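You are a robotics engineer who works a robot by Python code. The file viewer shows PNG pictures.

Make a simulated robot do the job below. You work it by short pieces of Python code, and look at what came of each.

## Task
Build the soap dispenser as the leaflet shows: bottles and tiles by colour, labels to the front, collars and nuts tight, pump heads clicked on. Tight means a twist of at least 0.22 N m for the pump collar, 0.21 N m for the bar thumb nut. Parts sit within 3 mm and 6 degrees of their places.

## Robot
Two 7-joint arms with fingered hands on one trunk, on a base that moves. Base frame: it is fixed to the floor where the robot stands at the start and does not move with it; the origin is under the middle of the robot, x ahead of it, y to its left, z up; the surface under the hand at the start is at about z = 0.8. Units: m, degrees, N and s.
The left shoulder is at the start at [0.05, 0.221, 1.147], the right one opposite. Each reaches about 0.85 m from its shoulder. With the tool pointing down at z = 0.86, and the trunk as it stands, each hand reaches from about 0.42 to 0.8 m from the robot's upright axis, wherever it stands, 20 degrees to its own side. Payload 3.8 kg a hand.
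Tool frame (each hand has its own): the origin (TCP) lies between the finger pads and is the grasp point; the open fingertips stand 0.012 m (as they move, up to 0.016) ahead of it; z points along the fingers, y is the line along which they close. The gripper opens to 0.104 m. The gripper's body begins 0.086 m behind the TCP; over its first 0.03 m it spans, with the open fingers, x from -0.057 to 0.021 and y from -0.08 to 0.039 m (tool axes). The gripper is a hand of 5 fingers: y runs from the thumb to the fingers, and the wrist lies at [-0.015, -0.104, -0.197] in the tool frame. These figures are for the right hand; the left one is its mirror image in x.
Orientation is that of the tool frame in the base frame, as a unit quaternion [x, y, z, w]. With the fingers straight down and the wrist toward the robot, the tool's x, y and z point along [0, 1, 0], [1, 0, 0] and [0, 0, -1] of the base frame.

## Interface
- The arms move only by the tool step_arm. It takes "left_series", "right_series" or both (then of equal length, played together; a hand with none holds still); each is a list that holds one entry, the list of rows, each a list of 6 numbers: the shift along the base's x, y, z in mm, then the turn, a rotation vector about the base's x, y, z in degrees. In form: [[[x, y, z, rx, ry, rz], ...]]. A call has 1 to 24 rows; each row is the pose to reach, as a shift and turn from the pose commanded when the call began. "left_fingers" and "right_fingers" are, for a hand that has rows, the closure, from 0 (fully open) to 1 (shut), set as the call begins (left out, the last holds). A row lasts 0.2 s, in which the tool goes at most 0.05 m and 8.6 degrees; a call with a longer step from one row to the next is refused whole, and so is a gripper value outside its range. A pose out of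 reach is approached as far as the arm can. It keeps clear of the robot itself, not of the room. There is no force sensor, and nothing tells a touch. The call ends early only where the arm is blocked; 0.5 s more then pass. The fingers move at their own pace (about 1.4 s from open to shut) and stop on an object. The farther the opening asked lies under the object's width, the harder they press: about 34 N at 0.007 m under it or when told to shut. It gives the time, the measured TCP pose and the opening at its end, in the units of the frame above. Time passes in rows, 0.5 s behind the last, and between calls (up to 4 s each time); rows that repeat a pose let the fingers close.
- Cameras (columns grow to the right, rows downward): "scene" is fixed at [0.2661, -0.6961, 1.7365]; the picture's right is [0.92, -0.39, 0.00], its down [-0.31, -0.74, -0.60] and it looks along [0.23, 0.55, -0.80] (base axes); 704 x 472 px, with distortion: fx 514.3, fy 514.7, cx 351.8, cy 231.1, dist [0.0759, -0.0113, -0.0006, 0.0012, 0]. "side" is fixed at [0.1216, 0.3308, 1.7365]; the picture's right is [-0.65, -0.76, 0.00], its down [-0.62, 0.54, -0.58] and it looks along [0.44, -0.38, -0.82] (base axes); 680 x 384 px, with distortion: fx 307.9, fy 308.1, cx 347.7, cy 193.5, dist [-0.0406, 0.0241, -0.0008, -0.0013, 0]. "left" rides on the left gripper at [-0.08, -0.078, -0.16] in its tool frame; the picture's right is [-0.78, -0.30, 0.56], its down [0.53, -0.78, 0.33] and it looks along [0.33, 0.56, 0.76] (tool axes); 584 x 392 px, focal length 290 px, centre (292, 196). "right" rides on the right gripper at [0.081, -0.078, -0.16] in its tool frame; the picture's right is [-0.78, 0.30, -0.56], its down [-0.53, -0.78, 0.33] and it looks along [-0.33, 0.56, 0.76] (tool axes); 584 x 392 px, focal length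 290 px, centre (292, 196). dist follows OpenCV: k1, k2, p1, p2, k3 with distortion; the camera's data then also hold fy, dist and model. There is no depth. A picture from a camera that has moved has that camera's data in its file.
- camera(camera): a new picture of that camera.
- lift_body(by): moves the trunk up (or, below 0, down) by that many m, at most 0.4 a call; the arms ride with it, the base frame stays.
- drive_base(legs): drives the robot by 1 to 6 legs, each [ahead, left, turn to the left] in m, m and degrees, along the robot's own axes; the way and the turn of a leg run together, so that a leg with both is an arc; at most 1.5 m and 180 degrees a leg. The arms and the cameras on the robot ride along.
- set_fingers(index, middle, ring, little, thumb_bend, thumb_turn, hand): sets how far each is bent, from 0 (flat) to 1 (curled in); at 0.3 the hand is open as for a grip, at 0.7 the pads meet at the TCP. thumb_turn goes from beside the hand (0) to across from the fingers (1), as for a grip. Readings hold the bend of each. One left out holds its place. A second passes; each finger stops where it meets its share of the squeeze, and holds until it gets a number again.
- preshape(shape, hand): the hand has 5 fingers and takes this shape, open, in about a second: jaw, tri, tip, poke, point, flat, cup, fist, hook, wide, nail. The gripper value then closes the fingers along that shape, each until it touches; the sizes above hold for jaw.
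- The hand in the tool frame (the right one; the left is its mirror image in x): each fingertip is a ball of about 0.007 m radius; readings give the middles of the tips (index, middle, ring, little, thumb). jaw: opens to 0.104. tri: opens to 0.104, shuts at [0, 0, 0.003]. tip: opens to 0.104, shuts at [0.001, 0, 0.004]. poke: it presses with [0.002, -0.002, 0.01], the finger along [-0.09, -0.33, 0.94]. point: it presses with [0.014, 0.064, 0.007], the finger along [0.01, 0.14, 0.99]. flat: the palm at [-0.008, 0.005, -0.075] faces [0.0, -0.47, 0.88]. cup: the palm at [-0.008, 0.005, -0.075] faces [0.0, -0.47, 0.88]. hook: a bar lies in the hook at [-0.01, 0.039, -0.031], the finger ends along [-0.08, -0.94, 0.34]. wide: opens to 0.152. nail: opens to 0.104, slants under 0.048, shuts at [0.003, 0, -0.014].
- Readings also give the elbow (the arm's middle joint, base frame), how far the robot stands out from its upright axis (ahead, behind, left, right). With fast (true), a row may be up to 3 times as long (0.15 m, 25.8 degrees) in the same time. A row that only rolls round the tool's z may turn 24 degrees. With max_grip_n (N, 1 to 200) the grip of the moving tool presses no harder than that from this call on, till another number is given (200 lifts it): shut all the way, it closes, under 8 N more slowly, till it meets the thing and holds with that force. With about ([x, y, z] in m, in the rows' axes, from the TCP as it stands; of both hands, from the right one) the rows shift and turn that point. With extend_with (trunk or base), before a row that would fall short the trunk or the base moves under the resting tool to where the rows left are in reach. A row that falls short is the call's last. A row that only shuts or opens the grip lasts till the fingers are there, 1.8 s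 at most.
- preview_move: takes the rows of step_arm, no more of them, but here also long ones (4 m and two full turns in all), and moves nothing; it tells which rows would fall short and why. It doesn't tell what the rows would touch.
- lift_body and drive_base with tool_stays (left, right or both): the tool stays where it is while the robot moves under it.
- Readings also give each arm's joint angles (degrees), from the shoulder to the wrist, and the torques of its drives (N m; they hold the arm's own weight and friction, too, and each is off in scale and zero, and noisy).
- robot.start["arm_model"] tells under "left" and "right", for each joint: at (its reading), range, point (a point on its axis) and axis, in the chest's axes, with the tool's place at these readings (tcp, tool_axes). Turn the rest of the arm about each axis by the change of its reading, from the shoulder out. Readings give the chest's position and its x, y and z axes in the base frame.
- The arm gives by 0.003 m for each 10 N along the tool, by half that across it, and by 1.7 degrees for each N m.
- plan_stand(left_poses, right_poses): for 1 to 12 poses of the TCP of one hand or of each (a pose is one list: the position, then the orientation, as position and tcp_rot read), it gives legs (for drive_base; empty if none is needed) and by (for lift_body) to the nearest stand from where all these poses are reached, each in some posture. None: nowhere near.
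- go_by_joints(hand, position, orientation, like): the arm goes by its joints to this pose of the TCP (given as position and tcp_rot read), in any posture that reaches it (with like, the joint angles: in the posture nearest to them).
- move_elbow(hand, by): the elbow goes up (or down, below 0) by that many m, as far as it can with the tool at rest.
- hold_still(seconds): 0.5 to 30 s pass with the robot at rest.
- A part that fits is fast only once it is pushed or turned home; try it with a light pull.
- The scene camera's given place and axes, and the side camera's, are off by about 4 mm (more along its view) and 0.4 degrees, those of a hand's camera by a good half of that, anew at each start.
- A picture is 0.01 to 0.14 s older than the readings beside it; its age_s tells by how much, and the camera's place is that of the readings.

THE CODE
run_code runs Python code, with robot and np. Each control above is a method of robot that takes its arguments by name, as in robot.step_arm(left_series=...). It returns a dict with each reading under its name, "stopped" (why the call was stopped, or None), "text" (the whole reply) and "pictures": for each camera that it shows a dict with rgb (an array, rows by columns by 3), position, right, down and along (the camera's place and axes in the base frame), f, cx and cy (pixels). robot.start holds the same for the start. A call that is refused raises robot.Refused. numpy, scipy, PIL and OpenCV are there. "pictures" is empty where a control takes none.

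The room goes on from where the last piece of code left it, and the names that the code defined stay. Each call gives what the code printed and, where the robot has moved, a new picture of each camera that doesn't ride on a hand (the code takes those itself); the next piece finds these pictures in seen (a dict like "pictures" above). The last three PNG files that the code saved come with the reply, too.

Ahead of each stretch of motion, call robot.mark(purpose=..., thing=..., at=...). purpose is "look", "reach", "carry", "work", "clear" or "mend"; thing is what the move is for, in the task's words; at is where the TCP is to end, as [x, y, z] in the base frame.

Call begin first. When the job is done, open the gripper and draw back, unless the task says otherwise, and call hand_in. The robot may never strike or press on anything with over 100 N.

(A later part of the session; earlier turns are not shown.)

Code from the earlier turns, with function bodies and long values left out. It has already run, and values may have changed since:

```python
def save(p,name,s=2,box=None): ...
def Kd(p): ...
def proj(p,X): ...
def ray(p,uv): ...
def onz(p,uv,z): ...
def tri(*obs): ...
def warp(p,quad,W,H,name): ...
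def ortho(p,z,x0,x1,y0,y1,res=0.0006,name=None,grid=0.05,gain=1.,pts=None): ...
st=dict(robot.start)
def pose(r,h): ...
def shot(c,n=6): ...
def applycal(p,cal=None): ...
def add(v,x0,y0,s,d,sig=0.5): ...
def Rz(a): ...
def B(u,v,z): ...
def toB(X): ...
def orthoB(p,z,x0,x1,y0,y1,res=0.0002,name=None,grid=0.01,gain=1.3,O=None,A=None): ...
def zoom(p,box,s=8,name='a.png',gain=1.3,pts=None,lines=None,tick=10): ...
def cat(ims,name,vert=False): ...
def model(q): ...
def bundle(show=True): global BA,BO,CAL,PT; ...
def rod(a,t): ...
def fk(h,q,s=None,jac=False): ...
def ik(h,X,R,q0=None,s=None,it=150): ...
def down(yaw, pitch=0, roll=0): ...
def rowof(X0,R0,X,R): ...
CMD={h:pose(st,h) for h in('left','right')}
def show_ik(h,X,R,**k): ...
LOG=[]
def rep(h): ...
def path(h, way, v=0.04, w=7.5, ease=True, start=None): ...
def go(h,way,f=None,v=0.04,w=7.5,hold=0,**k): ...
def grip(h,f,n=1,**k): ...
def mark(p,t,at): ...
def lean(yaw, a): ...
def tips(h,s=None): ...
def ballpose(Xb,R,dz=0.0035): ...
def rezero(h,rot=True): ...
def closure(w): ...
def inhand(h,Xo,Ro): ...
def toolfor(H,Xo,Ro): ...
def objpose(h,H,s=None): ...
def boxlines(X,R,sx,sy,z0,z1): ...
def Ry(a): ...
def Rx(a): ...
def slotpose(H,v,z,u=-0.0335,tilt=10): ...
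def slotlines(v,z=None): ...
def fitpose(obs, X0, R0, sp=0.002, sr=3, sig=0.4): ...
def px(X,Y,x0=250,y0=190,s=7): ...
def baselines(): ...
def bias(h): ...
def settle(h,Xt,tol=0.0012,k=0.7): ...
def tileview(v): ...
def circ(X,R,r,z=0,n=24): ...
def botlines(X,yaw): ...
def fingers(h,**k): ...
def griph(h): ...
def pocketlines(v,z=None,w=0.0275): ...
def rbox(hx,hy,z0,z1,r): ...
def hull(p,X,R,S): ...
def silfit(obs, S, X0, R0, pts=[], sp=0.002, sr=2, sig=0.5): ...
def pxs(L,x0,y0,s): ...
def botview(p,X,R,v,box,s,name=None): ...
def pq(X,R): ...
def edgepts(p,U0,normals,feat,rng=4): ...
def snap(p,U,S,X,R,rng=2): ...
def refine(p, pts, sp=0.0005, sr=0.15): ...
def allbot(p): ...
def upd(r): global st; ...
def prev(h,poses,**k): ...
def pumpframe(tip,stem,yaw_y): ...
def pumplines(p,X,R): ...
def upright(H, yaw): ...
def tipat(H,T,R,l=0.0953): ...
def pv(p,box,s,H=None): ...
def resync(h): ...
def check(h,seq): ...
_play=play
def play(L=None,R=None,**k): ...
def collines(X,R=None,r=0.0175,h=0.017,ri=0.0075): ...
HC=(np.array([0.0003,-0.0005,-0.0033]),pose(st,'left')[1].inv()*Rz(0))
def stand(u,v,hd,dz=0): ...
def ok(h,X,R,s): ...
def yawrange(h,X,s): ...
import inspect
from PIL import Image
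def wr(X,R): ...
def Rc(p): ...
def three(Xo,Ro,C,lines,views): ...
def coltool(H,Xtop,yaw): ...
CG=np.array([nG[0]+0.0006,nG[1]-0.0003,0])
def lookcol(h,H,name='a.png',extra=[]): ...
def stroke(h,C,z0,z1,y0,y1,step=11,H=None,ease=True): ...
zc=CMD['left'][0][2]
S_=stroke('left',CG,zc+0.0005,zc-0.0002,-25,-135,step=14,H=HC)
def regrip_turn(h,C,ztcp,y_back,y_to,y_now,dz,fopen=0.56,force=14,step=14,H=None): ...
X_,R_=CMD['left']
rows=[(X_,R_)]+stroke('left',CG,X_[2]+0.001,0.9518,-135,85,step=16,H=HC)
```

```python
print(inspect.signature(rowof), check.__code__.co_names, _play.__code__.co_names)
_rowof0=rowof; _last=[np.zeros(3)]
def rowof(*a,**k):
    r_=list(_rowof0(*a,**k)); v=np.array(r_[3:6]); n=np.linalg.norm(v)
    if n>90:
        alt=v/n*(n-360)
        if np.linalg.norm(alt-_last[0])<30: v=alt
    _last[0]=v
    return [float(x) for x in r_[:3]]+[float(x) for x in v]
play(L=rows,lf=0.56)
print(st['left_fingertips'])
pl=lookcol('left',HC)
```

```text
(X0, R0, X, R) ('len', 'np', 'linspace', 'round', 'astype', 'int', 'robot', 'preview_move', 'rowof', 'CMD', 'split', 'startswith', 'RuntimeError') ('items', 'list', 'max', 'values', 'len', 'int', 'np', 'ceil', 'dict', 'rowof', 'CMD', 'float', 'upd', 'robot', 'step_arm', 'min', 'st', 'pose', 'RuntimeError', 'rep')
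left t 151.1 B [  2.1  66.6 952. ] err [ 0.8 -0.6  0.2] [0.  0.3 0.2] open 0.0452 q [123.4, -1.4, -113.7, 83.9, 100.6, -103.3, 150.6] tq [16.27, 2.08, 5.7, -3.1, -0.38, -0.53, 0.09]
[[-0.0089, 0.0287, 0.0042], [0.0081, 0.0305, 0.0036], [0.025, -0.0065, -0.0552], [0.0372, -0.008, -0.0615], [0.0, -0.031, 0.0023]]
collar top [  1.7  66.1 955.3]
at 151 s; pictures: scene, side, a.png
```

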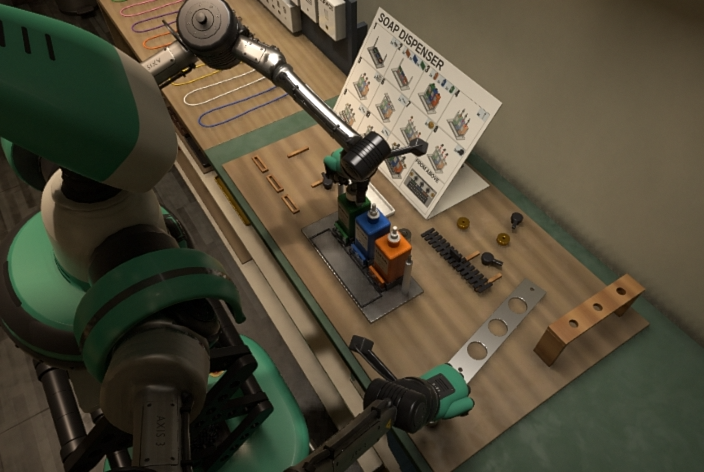

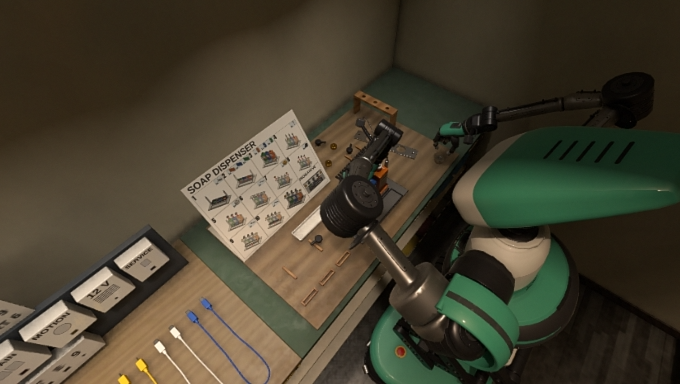

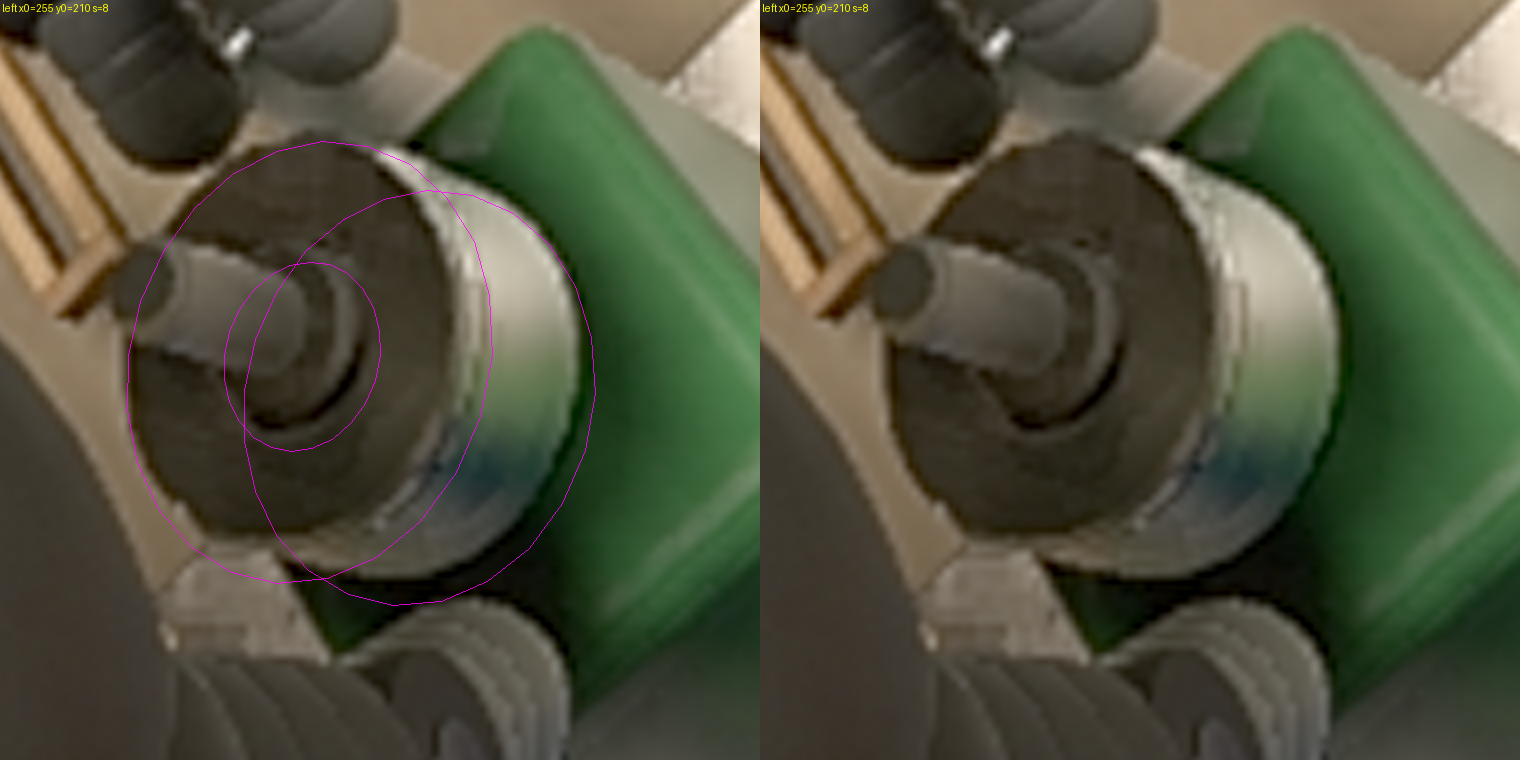

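```python
def tw(h):
    X,R=pose(st,h); Xc_,Rc_=CMD[h]
    return round(float(np.degrees((R*Rc_.inv()).as_rotvec()[2])),2), st[h+'_joint torques'][4:], st[h+'_opening']
X_,R_=CMD['left']
rows=[(X_,R_)]+stroke('left',CG,0.9518,0.9505,85,-25,step=14,H=HC)
play(L=rows,lf=1.0,max_grip_n=14); print(tw('left'))
if tw('left')[0]<0.45 and abs(st['left_joint torques'][6])<0.15:
    play(L=stroke('left',CG,0.9505,0.9494,-25,-135,step=14,H=HC)); print(tw('left'))
pl=lookcol('left',HC)
```

```text
left t 154.4 B [  2.3  67.5 950.7] err [0.9 1.3 0.2] [ 0.2  0.1 -0. ] open 0.0261 q [127.4, 32.0, -116.8, 116.3, 75.1, -45.7, 58.0] tq [14.67, -0.99, 7.31, -1.8, -0.44, 0.42, 0.09]
(-0.0, [-0.44, 0.42, 0.09], 0.0261)
left t 156.7 B [  0.2  66.2 949.7] err [-0.  -0.7  0.3] [-0.6  0.4  0.2] open 0.0261 q [102.1, 16.6, -93.0, 69.0, 131.2, -91.2, -93.1] tq [17.58, 0.32, 5.94, -0.1, 0.72, 0.21, 0.08]
(0.18, [0.72, 0.21, 0.08], 0.0261)
collar top [  0.8  66.3 953. ]
at 157 s; pictures: scene, side, a.png
```

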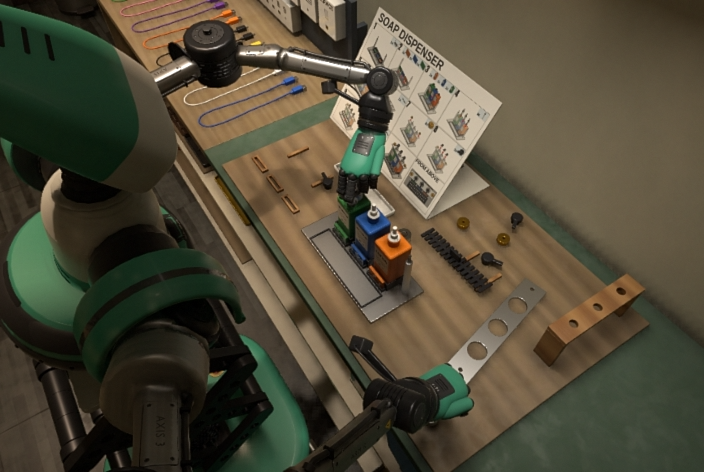

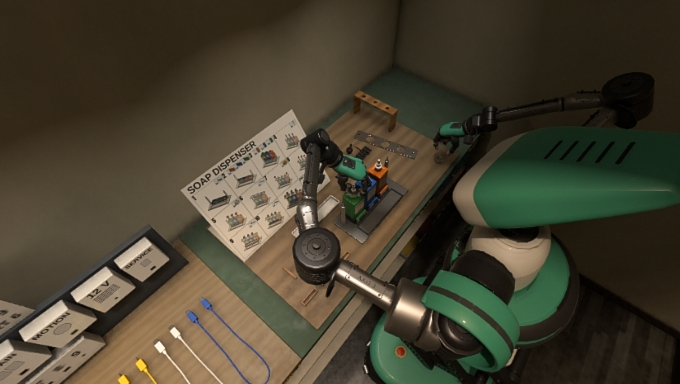

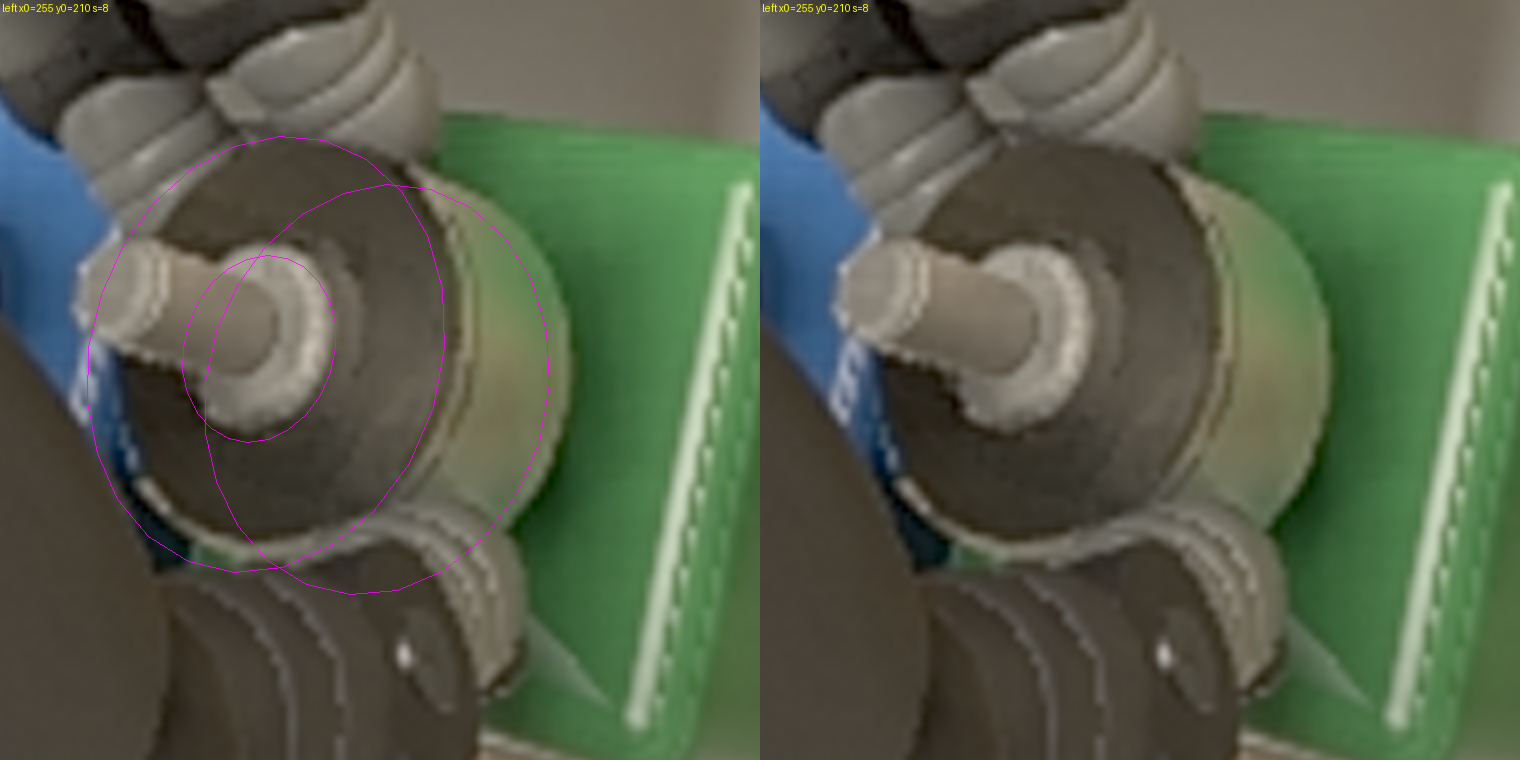

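```python
def back(h,C,z,y0,y1,H=None,f=0.56):
    X_,R_=CMD[h]
    rows=[(X_,R_)]+stroke(h,C,X_[2],z,y0,y1,step=17,H=H)
    play(L=rows,lf=f) if h=='left' else play(R=rows,rf=f)
def turn(h,C,y0,y1,H=None,force=None,pitch=0.0034,step=14):
    X_,R_=CMD[h]
    rows=stroke(h,C,X_[2],X_[2]-pitch*abs(y1-y0)/360,y0,y1,step=step,H=H,ease=abs(y1-y0)>30)
    k={}
    if force: rows=[(X_,R_)]+rows; k={('lf' if h=='left' else 'rf'):1.0,'max_grip_n':force}
    play(L=rows,**k) if h=='left' else play(R=rows,**k)
    t_=tw(h); print('   yaw',y1,t_); return t_
back('left',CG,0.9485,-135,85,HC)
t_=turn('left',CG,85,10,HC,force=14)
y_=10
for y2_ in (-62,-135):
    if t_[0]>0.45 or t_[1][2]<-0.13: break
    t_=turn('left',CG,y_,y2_,HC); y_=y2_
pl=lookcol('left',HC)
```

```text
left t 161.0 B [  0.7  68.8 946.5] err [-1.   1.4 -2. ] [0.  0.3 0.2] open 0.0464 q [121.7, -1.4, -113.6, 83.7, 99.4, -103.3, 151.1] tq [16.24, 1.86, 5.38, -3.08, -0.45, -0.54, -0.06]
left t 163.6 B [  0.3  68.4 946.6] err [-1.5  1.5 -1.2] [ 0.4 -0.   0.1] open 0.0258 q [128.7, 21.3, -115.6, 115.6, 70.5, -68.1, 99.0] tq [15.55, 1.45, 6.92, -3.22, -0.84, -0.01, 0.12]
   yaw 10 (0.07, [-0.84, -0.01, 0.12], 0.0258)
left t 165.5 B [  1.7  66.1 945.7] err [ 0.9 -0.1 -1.4] [0. 0. 0.] open 0.0258 q [117.2, 36.6, -109.0, 106.1, 108.0, -42.1, -9.7] tq [15.92, 0.35, 8.44, -1.69, 0.12, 1.11, 0.1]
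   yaw -62 (0.02, [0.12, 1.11, 0.1], 0.0258)
left t 167.2 B [  0.1  66.  946.8] err [-0.  -0.9  0.4] [-0.2 -0.2 -0. ] open 0.025 q [102.1, 16.6, -93.0, 69.5, 130.5, -90.8, -92.9] tq [18.85, 0.1, 7.95, -1.05, 0.96, -0.03, 0.04]
   yaw -135 (-0.03, [0.96, -0.03, 0.04], 0.025)
collar top [  0.7  66.  950.1]
at 167 s; pictures: scene, side, a.png
```

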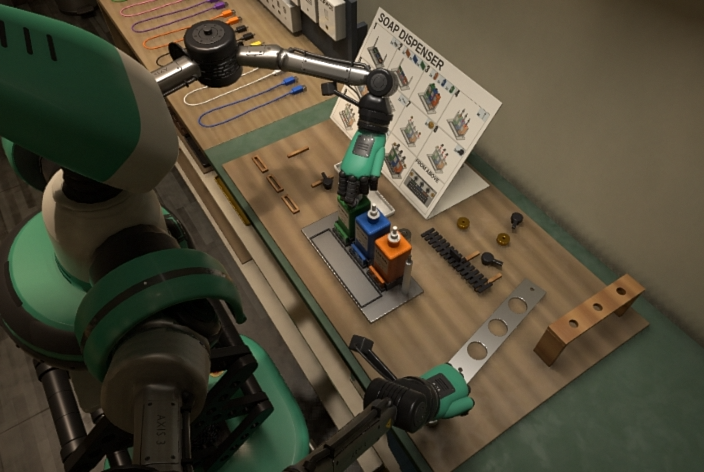

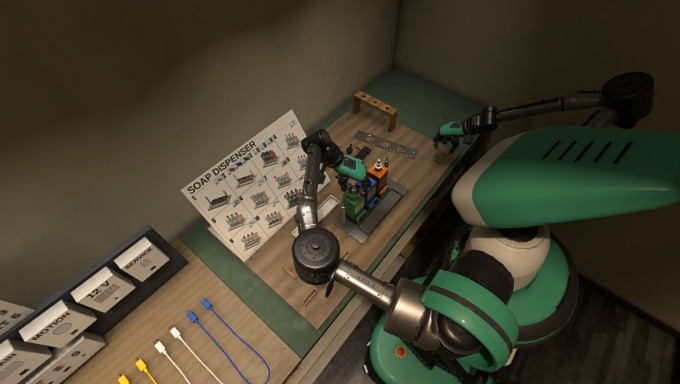

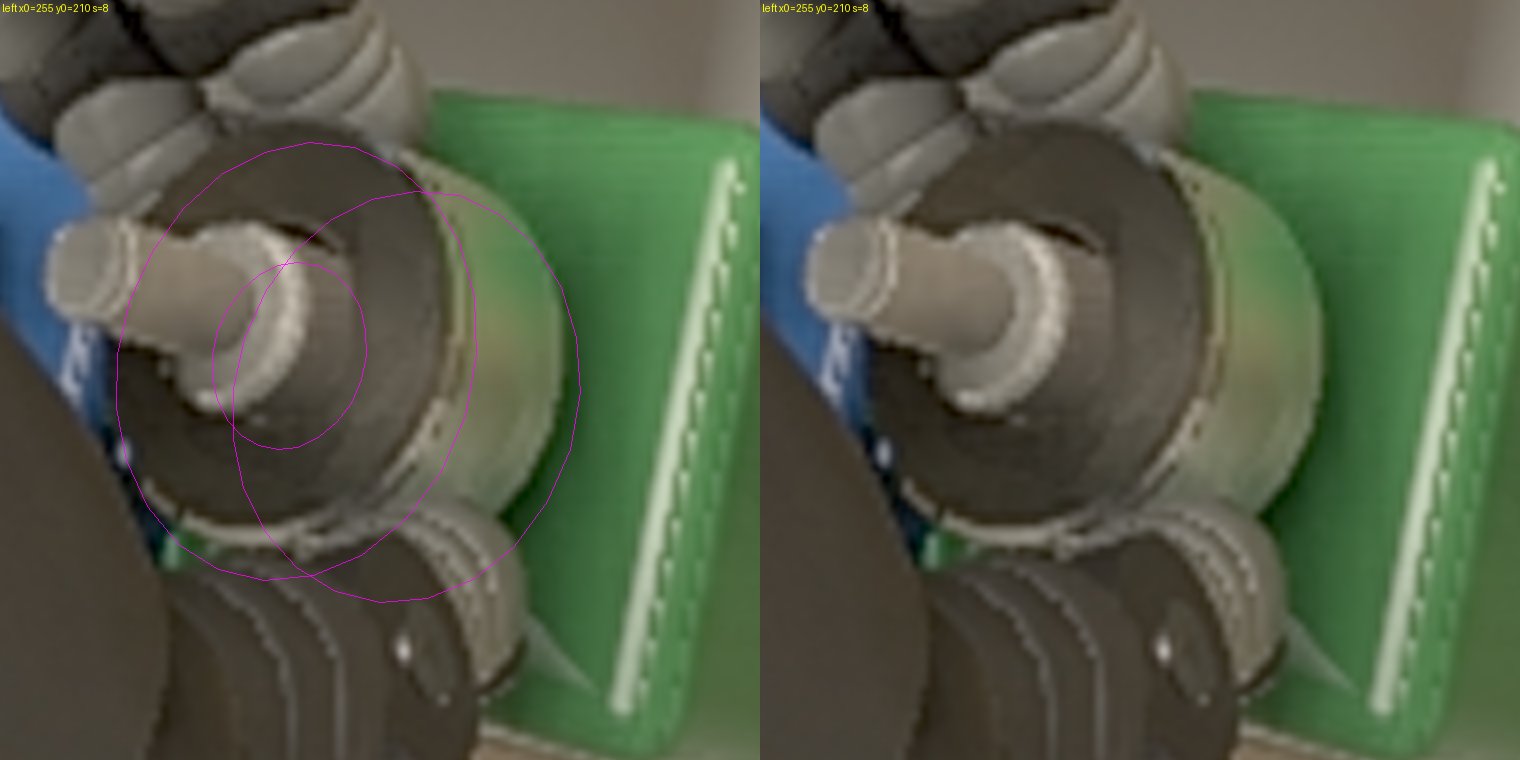

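```python
back('left',CG,0.9468,-135,85,HC)
t_=turn('left',CG,85,30,HC,force=14)
y_=30
for y2_ in (-15,-55,-95,-135):
    if t_[0]>0.45 or t_[1][2]<-0.11: break
    t_=turn('left',CG,y_,y2_,HC); y_=y2_
print(y_)
pl=lookcol('left',HC)
```

```text
left t 171.7 B [  1.9  67.2 945.8] err [ 0.5 -0.  -1. ] [ 0.1 -0.1  0.3] open 0.0451 q [123.5, -1.7, -114.7, 84.2, 100.8, -102.2, 151.3] tq [15.69, 2.21, 5.6, -3.72, -0.38, -0.53, -0.01]
left t 174.3 B [  1.2  65.8 945. ] err [-0.1 -1.1 -1.3] [ 0.3  0.1 -0. ] open 0.027 q [128.5, 13.4, -115.6, 109.6, 77.0, -78.6, 115.5] tq [15.84, 2.13, 6.86, -3.36, -0.74, -0.38, 0.1]
   yaw 30 (-0.0, [-0.74, -0.38, 0.1], 0.027)
left t 175.9 B [  1.  66. 946.] err [-0.2 -0.5  0.1] [0.  0.  0.1] open 0.0267 q [129.2, 29.0, -118.1, 117.7, 70.5, -50.7, 73.5] tq [15.26, 0.38, 7.23, -3.0, -0.49, 0.33, -0.02]
   yaw -15 (0.14, [-0.49, 0.33, -0.02], 0.0267)
left t 177.1 B [  0.9  64.6 944.9] err [ 0.3 -1.7 -0.6] [-0.1 -0.3 -0.1] open 0.0266 q [120.4, 36.1, -112.6, 109.1, 101.1, -38.6, 3.7] tq [15.36, -0.85, 8.07, -2.17, 0.13, 0.92, 0.1]
   yaw -55 (-0.09, [0.13, 0.92, 0.1], 0.0266)
left t 178.2 B [  1.2  66.1 945. ] err [ 0.7 -0.3 -0.1] [-0.1  0.  -0. ] open 0.0266 q [105.7, 31.1, -97.6, 90.4, 125.6, -62.1, -55.5] tq [17.33, -0.15, 8.86, -1.31, 0.6, 0.54, 0.06]
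   yaw -95 (-0.04, [0.6, 0.54, 0.06], 0.0266)
left t 179.5 B [ -0.4  67.3 944.7] err [-0.8  0.3 -0. ] [ 0.   0.  -0.2] open 0.026 q [101.6, 16.6, -93.2, 69.6, 130.3, -90.6, -93.0] tq [18.58, 0.6, 7.65, -0.49, 0.72, -0.02, 0.05]
   yaw -135 (-0.18, [0.72, -0.02, 0.05], 0.026)
-135
collar top [  0.2  67.4 948. ]
at 179 s; pictures: scene, side, a.png
```

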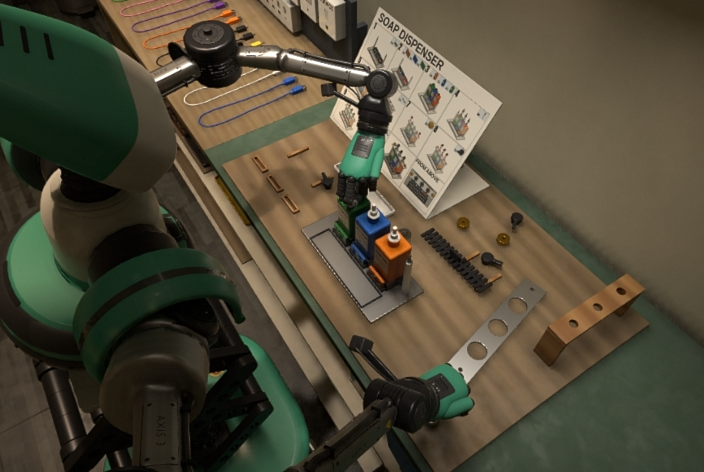

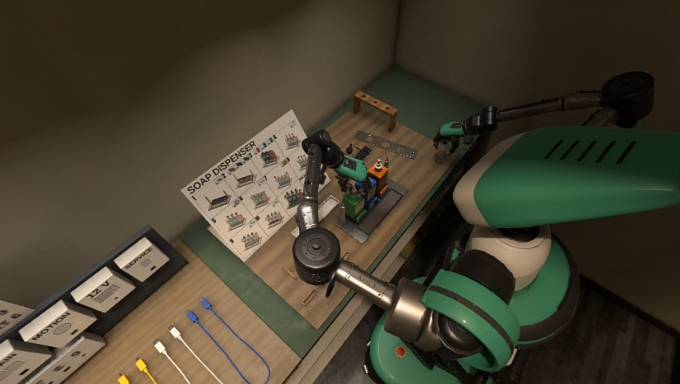

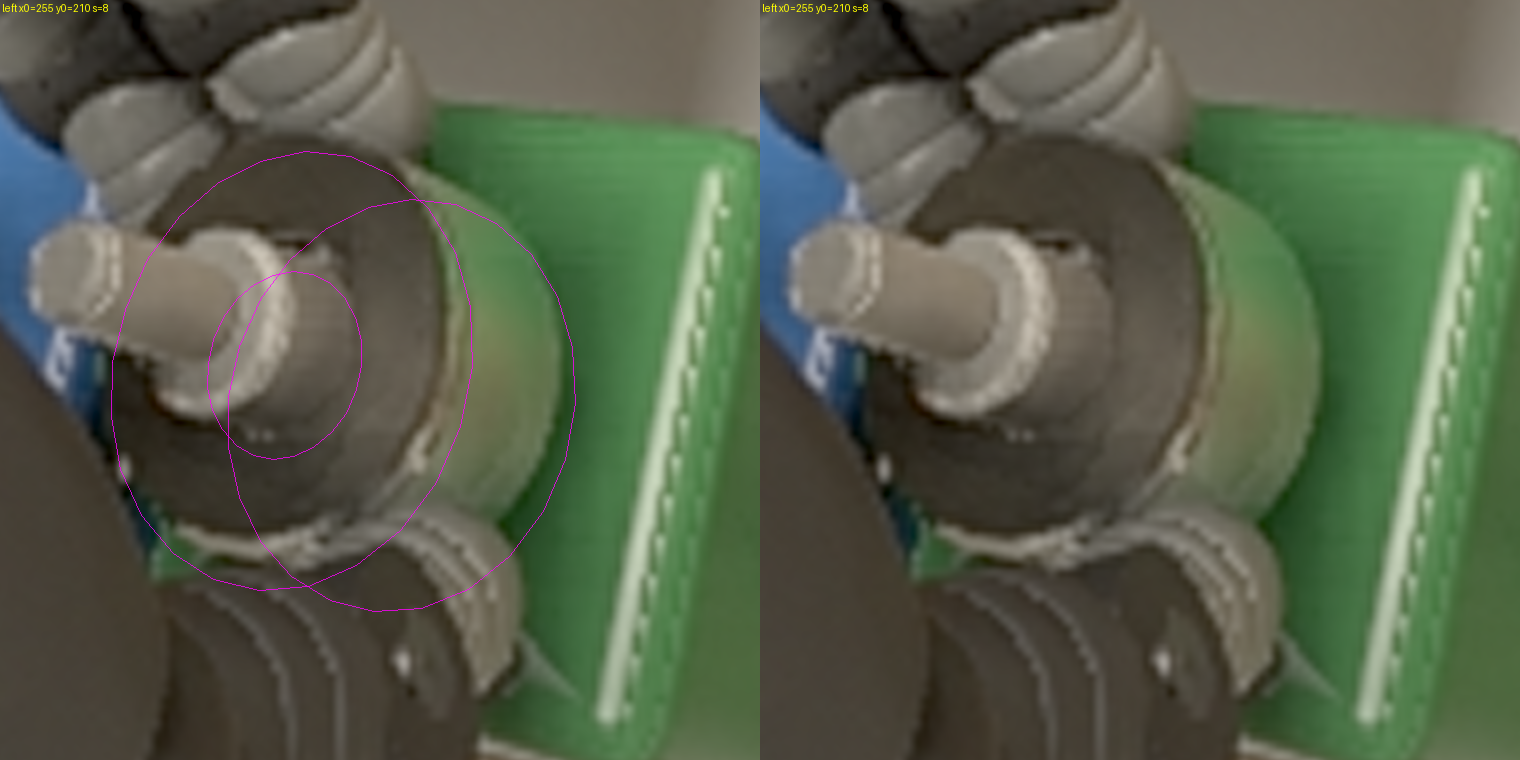

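```python
back('left',CG,0.9452,-135,85,HC)
t_=turn('left',CG,85,45,HC,force=14)
y_=45
for y2_ in (10,-25,-60,-95,-135):
    if t_[0]>0.4 or t_[1][2]<-0.09: break
    t_=turn('left',CG,y_,y2_,HC); y_=y2_
print(y_)
pl=lookcol('left',HC)
```

```text
left t 184.0 B [  1.   66.3 946.8] err [-0.2 -1.   1.6] [0.  0.1 0.1] open 0.0459 q [121.6, -1.2, -113.3, 84.0, 99.0, -103.3, 151.5] tq [16.46, 2.83, 4.89, -3.08, -0.23, -0.57, -0.01]
left t 186.5 B [  1.2  67.6 943.5] err [-0.5  0.6 -1.3] [ 0.1  0.1 -0. ] open 0.026 q [127.1, 9.0, -114.2, 104.3, 82.6, -87.0, 126.2] tq [14.53, 2.1, 6.19, -3.24, -0.44, -0.21, 0.08]
   yaw 45 (-0.03, [-0.44, -0.21, 0.08], 0.026)
left t 187.8 B [  0.5  66.5 944.5] err [-0.9 -0.3  0. ] [ 0.1 -0.1 -0. ] open 0.0265 q [127.8, 21.3, -115.8, 115.4, 69.5, -67.7, 99.4] tq [14.67, 0.02, 6.95, -2.99, -0.6, 0.01, 0.04]
   yaw 10 (-0.02, [-0.6, 0.01, 0.04], 0.0265)
left t 189.1 B [  0.7  67.  944.1] err [-0.5  0.5 -0.1] [ 0.2 -0.4  0.1] open 0.0263 q [125.9, 32.0, -117.1, 116.6, 72.2, -45.6, 59.5] tq [14.5, -0.27, 7.44, -2.8, -0.39, 0.59, 0.12]
   yaw -25 (0.09, [-0.39, 0.59, 0.12], 0.0263)
left t 190.3 B [  1.   66.1 943. ] err [ 0.2 -0.2 -0.8] [-0.1  0.1 -0.1] open 0.0272 q [115.5, 36.8, -108.5, 106.7, 104.5, -41.5, -6.0] tq [15.62, 0.1, 8.28, -1.72, 0.26, 0.83, 0.09]
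   yaw -60 (-0.09, [0.26, 0.83, 0.09], 0.0272)
left t 191.5 B [  0.7  65.9 943.4] err [ 0.3 -0.6 -0.1] [-0.1 -0.1 -0. ] open 0.0272 q [105.6, 31.2, -97.3, 90.6, 125.3, -62.1, -55.3] tq [17.14, -0.63, 8.84, -1.46, 0.7, 0.5, 0.05]
   yaw -95 (-0.04, [0.7, 0.5, 0.05], 0.0272)
left t 192.8 B [  1.1  66.8 943.1] err [ 0.8  0.1 -0. ] [-0.1  0.1  0.2] open 0.0264 q [101.1, 16.3, -92.9, 68.8, 130.0, -90.8, -93.0] tq [19.51, 0.01, 7.69, -0.48, 0.92, 0.02, 0.1]
   yaw -135 (0.23, [0.92, 0.02, 0.1], 0.0264)
-135
collar top [  1.7  66.9 946.4]
at 193 s; pictures: scene, side, a.png
```

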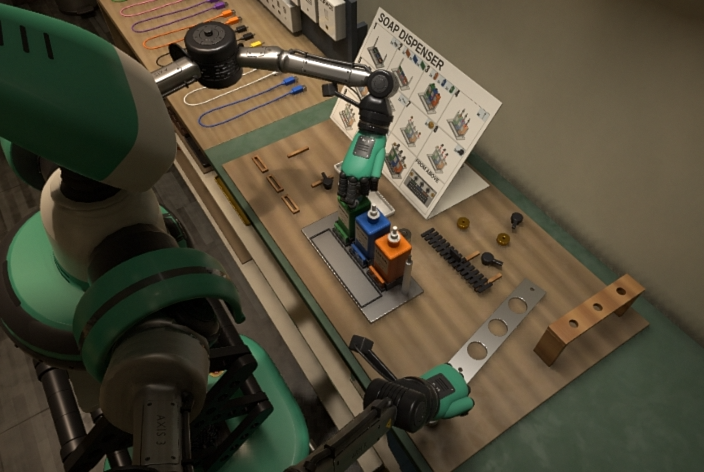

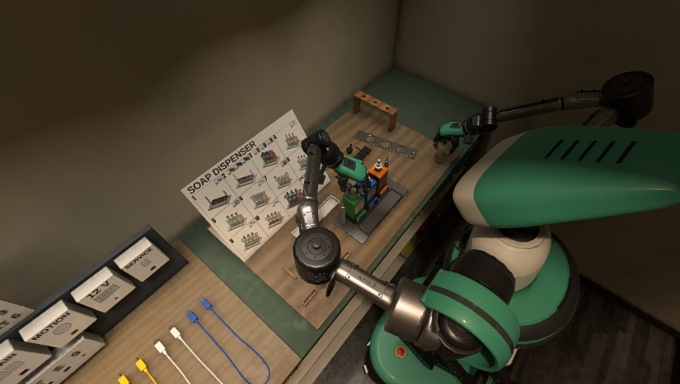

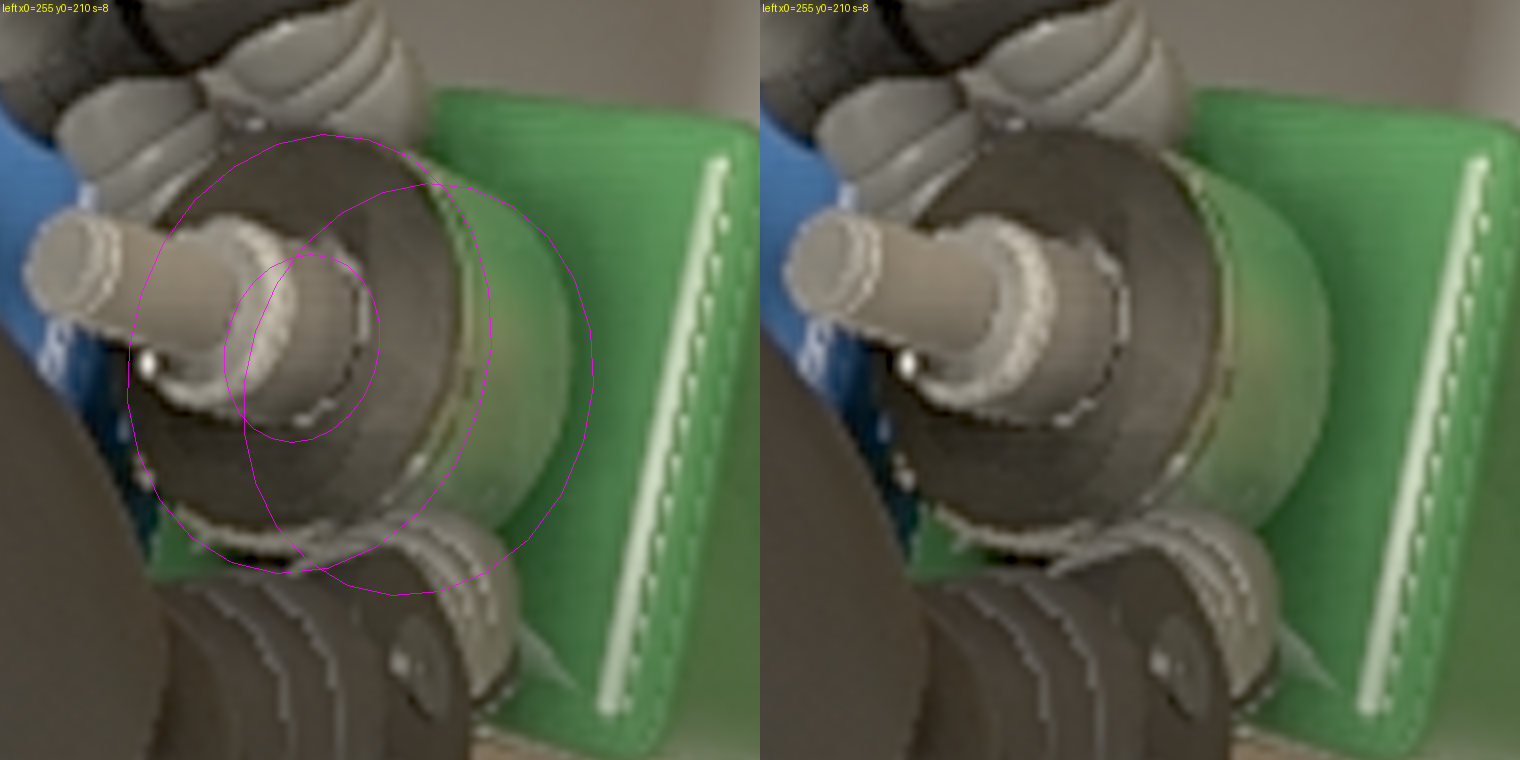

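```python
back('left',CG,0.9438,-135,85,HC)
t_=turn('left',CG,85,50,HC,force=14)
y_=50
for y2_ in (15,-20,-55,-95,-135):
    if t_[0]>0.4 or t_[1][2]<-0.09: break
    t_=turn('left',CG,y_,y2_,HC); y_=y2_
print(y_)
pl=lookcol('left',HC)
```

```text
left t 197.3 B [  2.   66.6 945.2] err [ 0.7 -0.6  1.4] [-0.  -0.1  0.3] open 0.046 q [123.1, -1.4, -114.0, 84.5, 100.3, -102.6, 151.6] tq [15.64, 2.38, 5.26, -3.06, -0.31, -0.74, 0.05]
left t 199.4 B [  1.5  66.5 944.7] err [ 0.  -0.6  1.2] [0.2 0.2 0.4] open 0.0262 q [125.8, 7.1, -114.4, 101.5, 84.4, -89.2, 129.8] tq [15.95, 2.64, 6.49, -2.72, -0.76, -0.02, -0.11]
   yaw 50 (0.38, [-0.76, -0.02, -0.11], 0.0262)
50
collar top [  0.9  66.4 948. ]
at 199 s; pictures: scene, side, a.png
```

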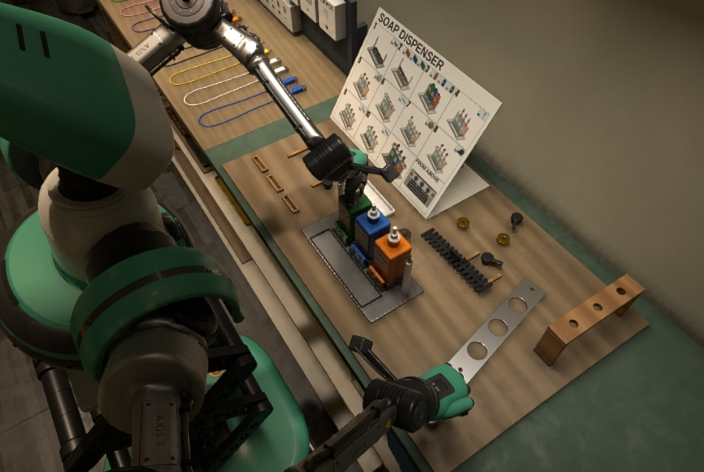

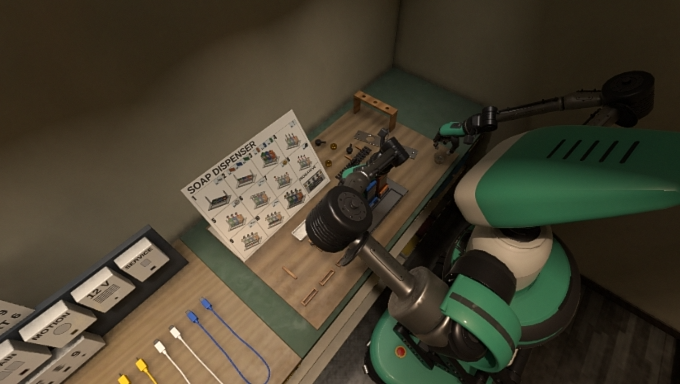

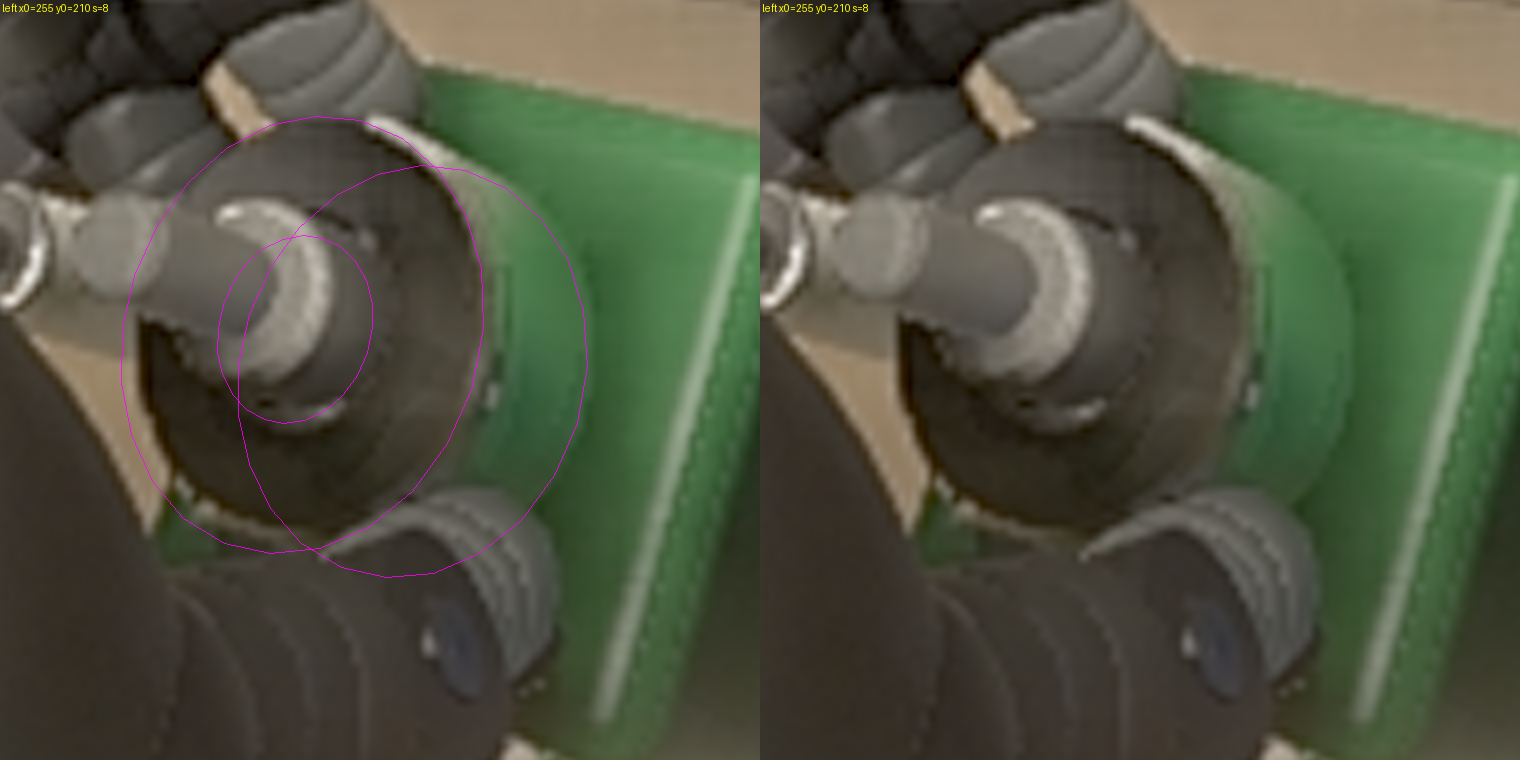

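```python
r=robot.camera(camera='left'); print([k for k in r]); print(r['text'][:300])
r=robot.preview_move(left_series=[[[0,0,0,0,0,-5]]]); print([k for k in r]); print(r['text'][:600])
print(st['left_fingertips'],st['left_bend'])
T7=[(l_['t'],l_['left_joint torques'][6]) for l_ in LOG[-26:]]; print(T7)
Image.fromarray(np.clip(pl['rgb'],0,255).astype(np.uint8)).resize((1168,784),Image.LANCZOS).save('b.png')
```

```text
['stopped', 'text', 'taken', 'pictures']
taken
['stopped', 'text', 'every row is in reach', 'left fingertips at the last pose, as now bent (base frame)', 'pictures']
every row is in reach
left fingertips at the last pose, as now bent (base frame): [[0.56, -0.041, 0.939], [0.546, -0.031, 0.94], [0.519, -0.037, 1.007], [0.509, -0.03, 1.012], [0.527, -0.067, 0.94]]
[[-0.0078, 0.0202, 0.0043], [0.0089, 0.017, 0.0024], [0.0245, -0.007, -0.0636], [0.036, -0.0083, -0.0689], [-0.0026, -0.0226, 0.0036]] [0.6, 0.63, 1.0, 1.0, 0.59, 1.0]
[(140.0, 0.11), (141.5, -0.04), (144.3, -0.04), (146.4, -0.05), (151.1, 0.09), (154.4, 0.09), (156.7, 0.08), (161.0, -0.06), (163.6, 0.12), (165.5, 0.1), (167.2, 0.04), (171.7, -0.01), (174.3, 0.1), (175.9, -0.02), (177.1, 0.1), (178.2, 0.06), (179.5, 0.05), (184.0, -0.01), (186.5, 0.08), (187.8, 0.04), (189.1, 0.12), (190.3, 0.09), (191.5, 0.05), (192.8, 0.1), (197.3, 0.05), (199.4, -0.11)]
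at 199 s; pictures: scene, side, b.png
```

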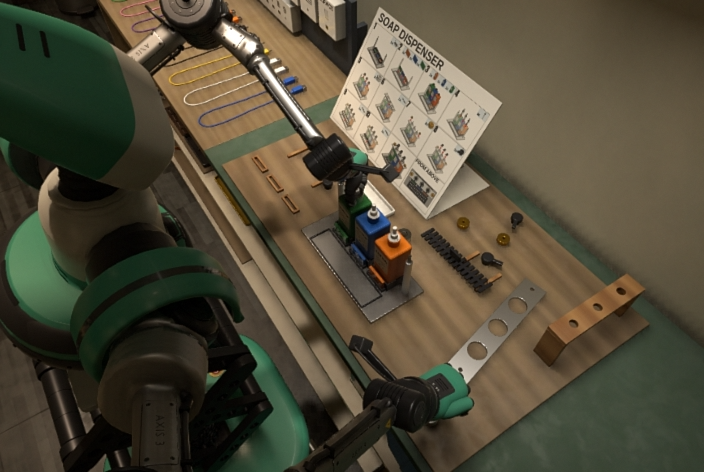

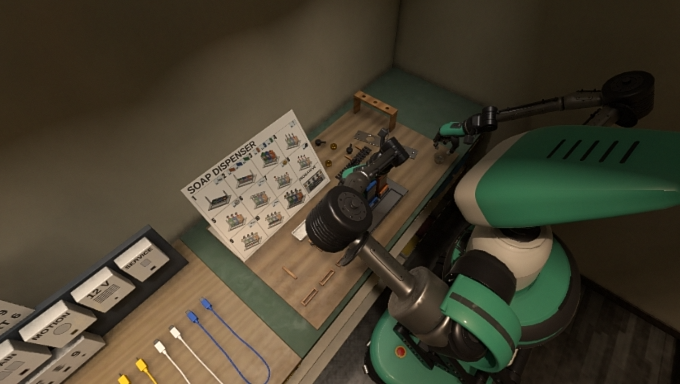

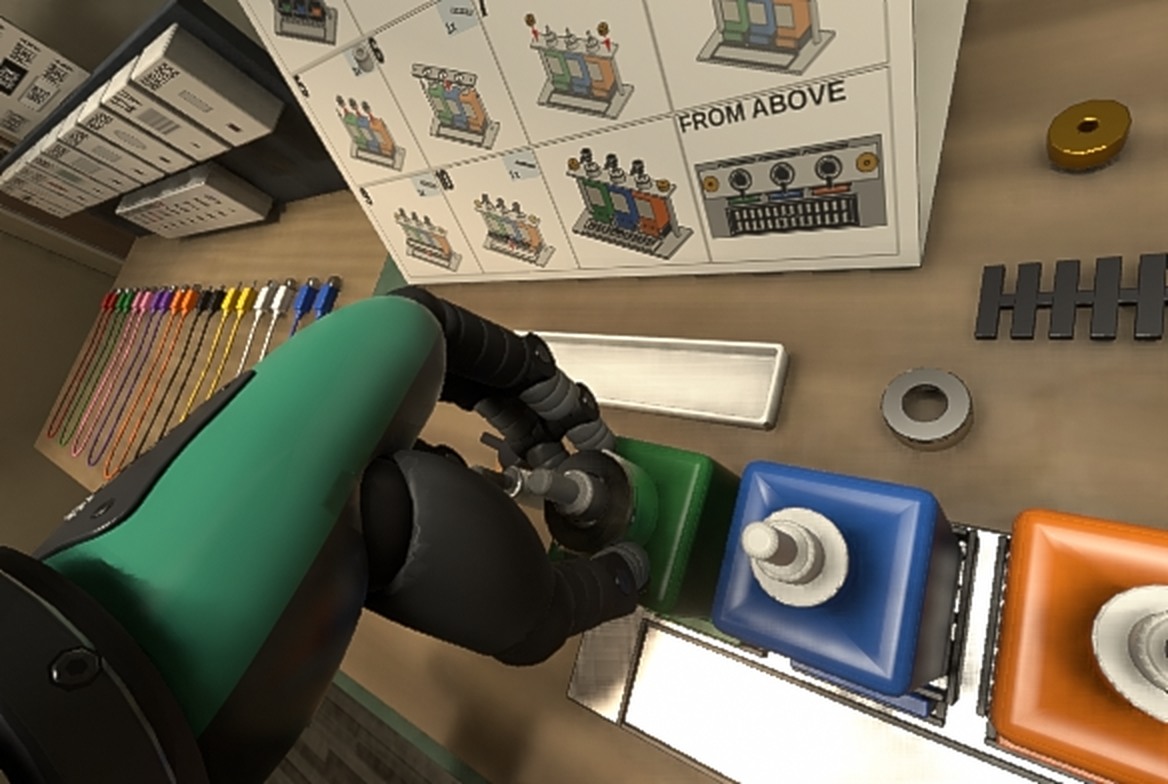

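```python
mark('work','tighten the collar on the green bottle',CMD['left'][0])
t_=turn('left',CG,50,40,HC,force=28,step=3.5)
print(st['left_fingertips'])
pl=lookcol('left',HC)
ps=shot('scene',3)
zoom(ps,(290,170,440,330),6,'b.png',lines=baselines());
```

```text
left t 200.6 B [  1.3  66.  941.7] err [-0.1 -1.  -1.7] [0.4 0.2 0.4] open 0.0223 q [126.4, 10.1, -114.5, 105.7, 80.0, -84.9, 123.1] tq [14.94, 1.68, 6.52, -2.69, -0.74, 0.33, -0.12]
   yaw 40 (0.35, [-0.74, 0.33, -0.12], 0.0223)
[[-0.0101, 0.0201, 0.004], [0.0094, 0.0166, 0.0037], [0.0248, -0.0045, -0.0655], [0.037, -0.0061, -0.0713], [-0.0028, -0.0213, 0.0037]]
collar top [  0.7  66.  945. ]
at 201 s; pictures: scene, side, a.png, b.png
```

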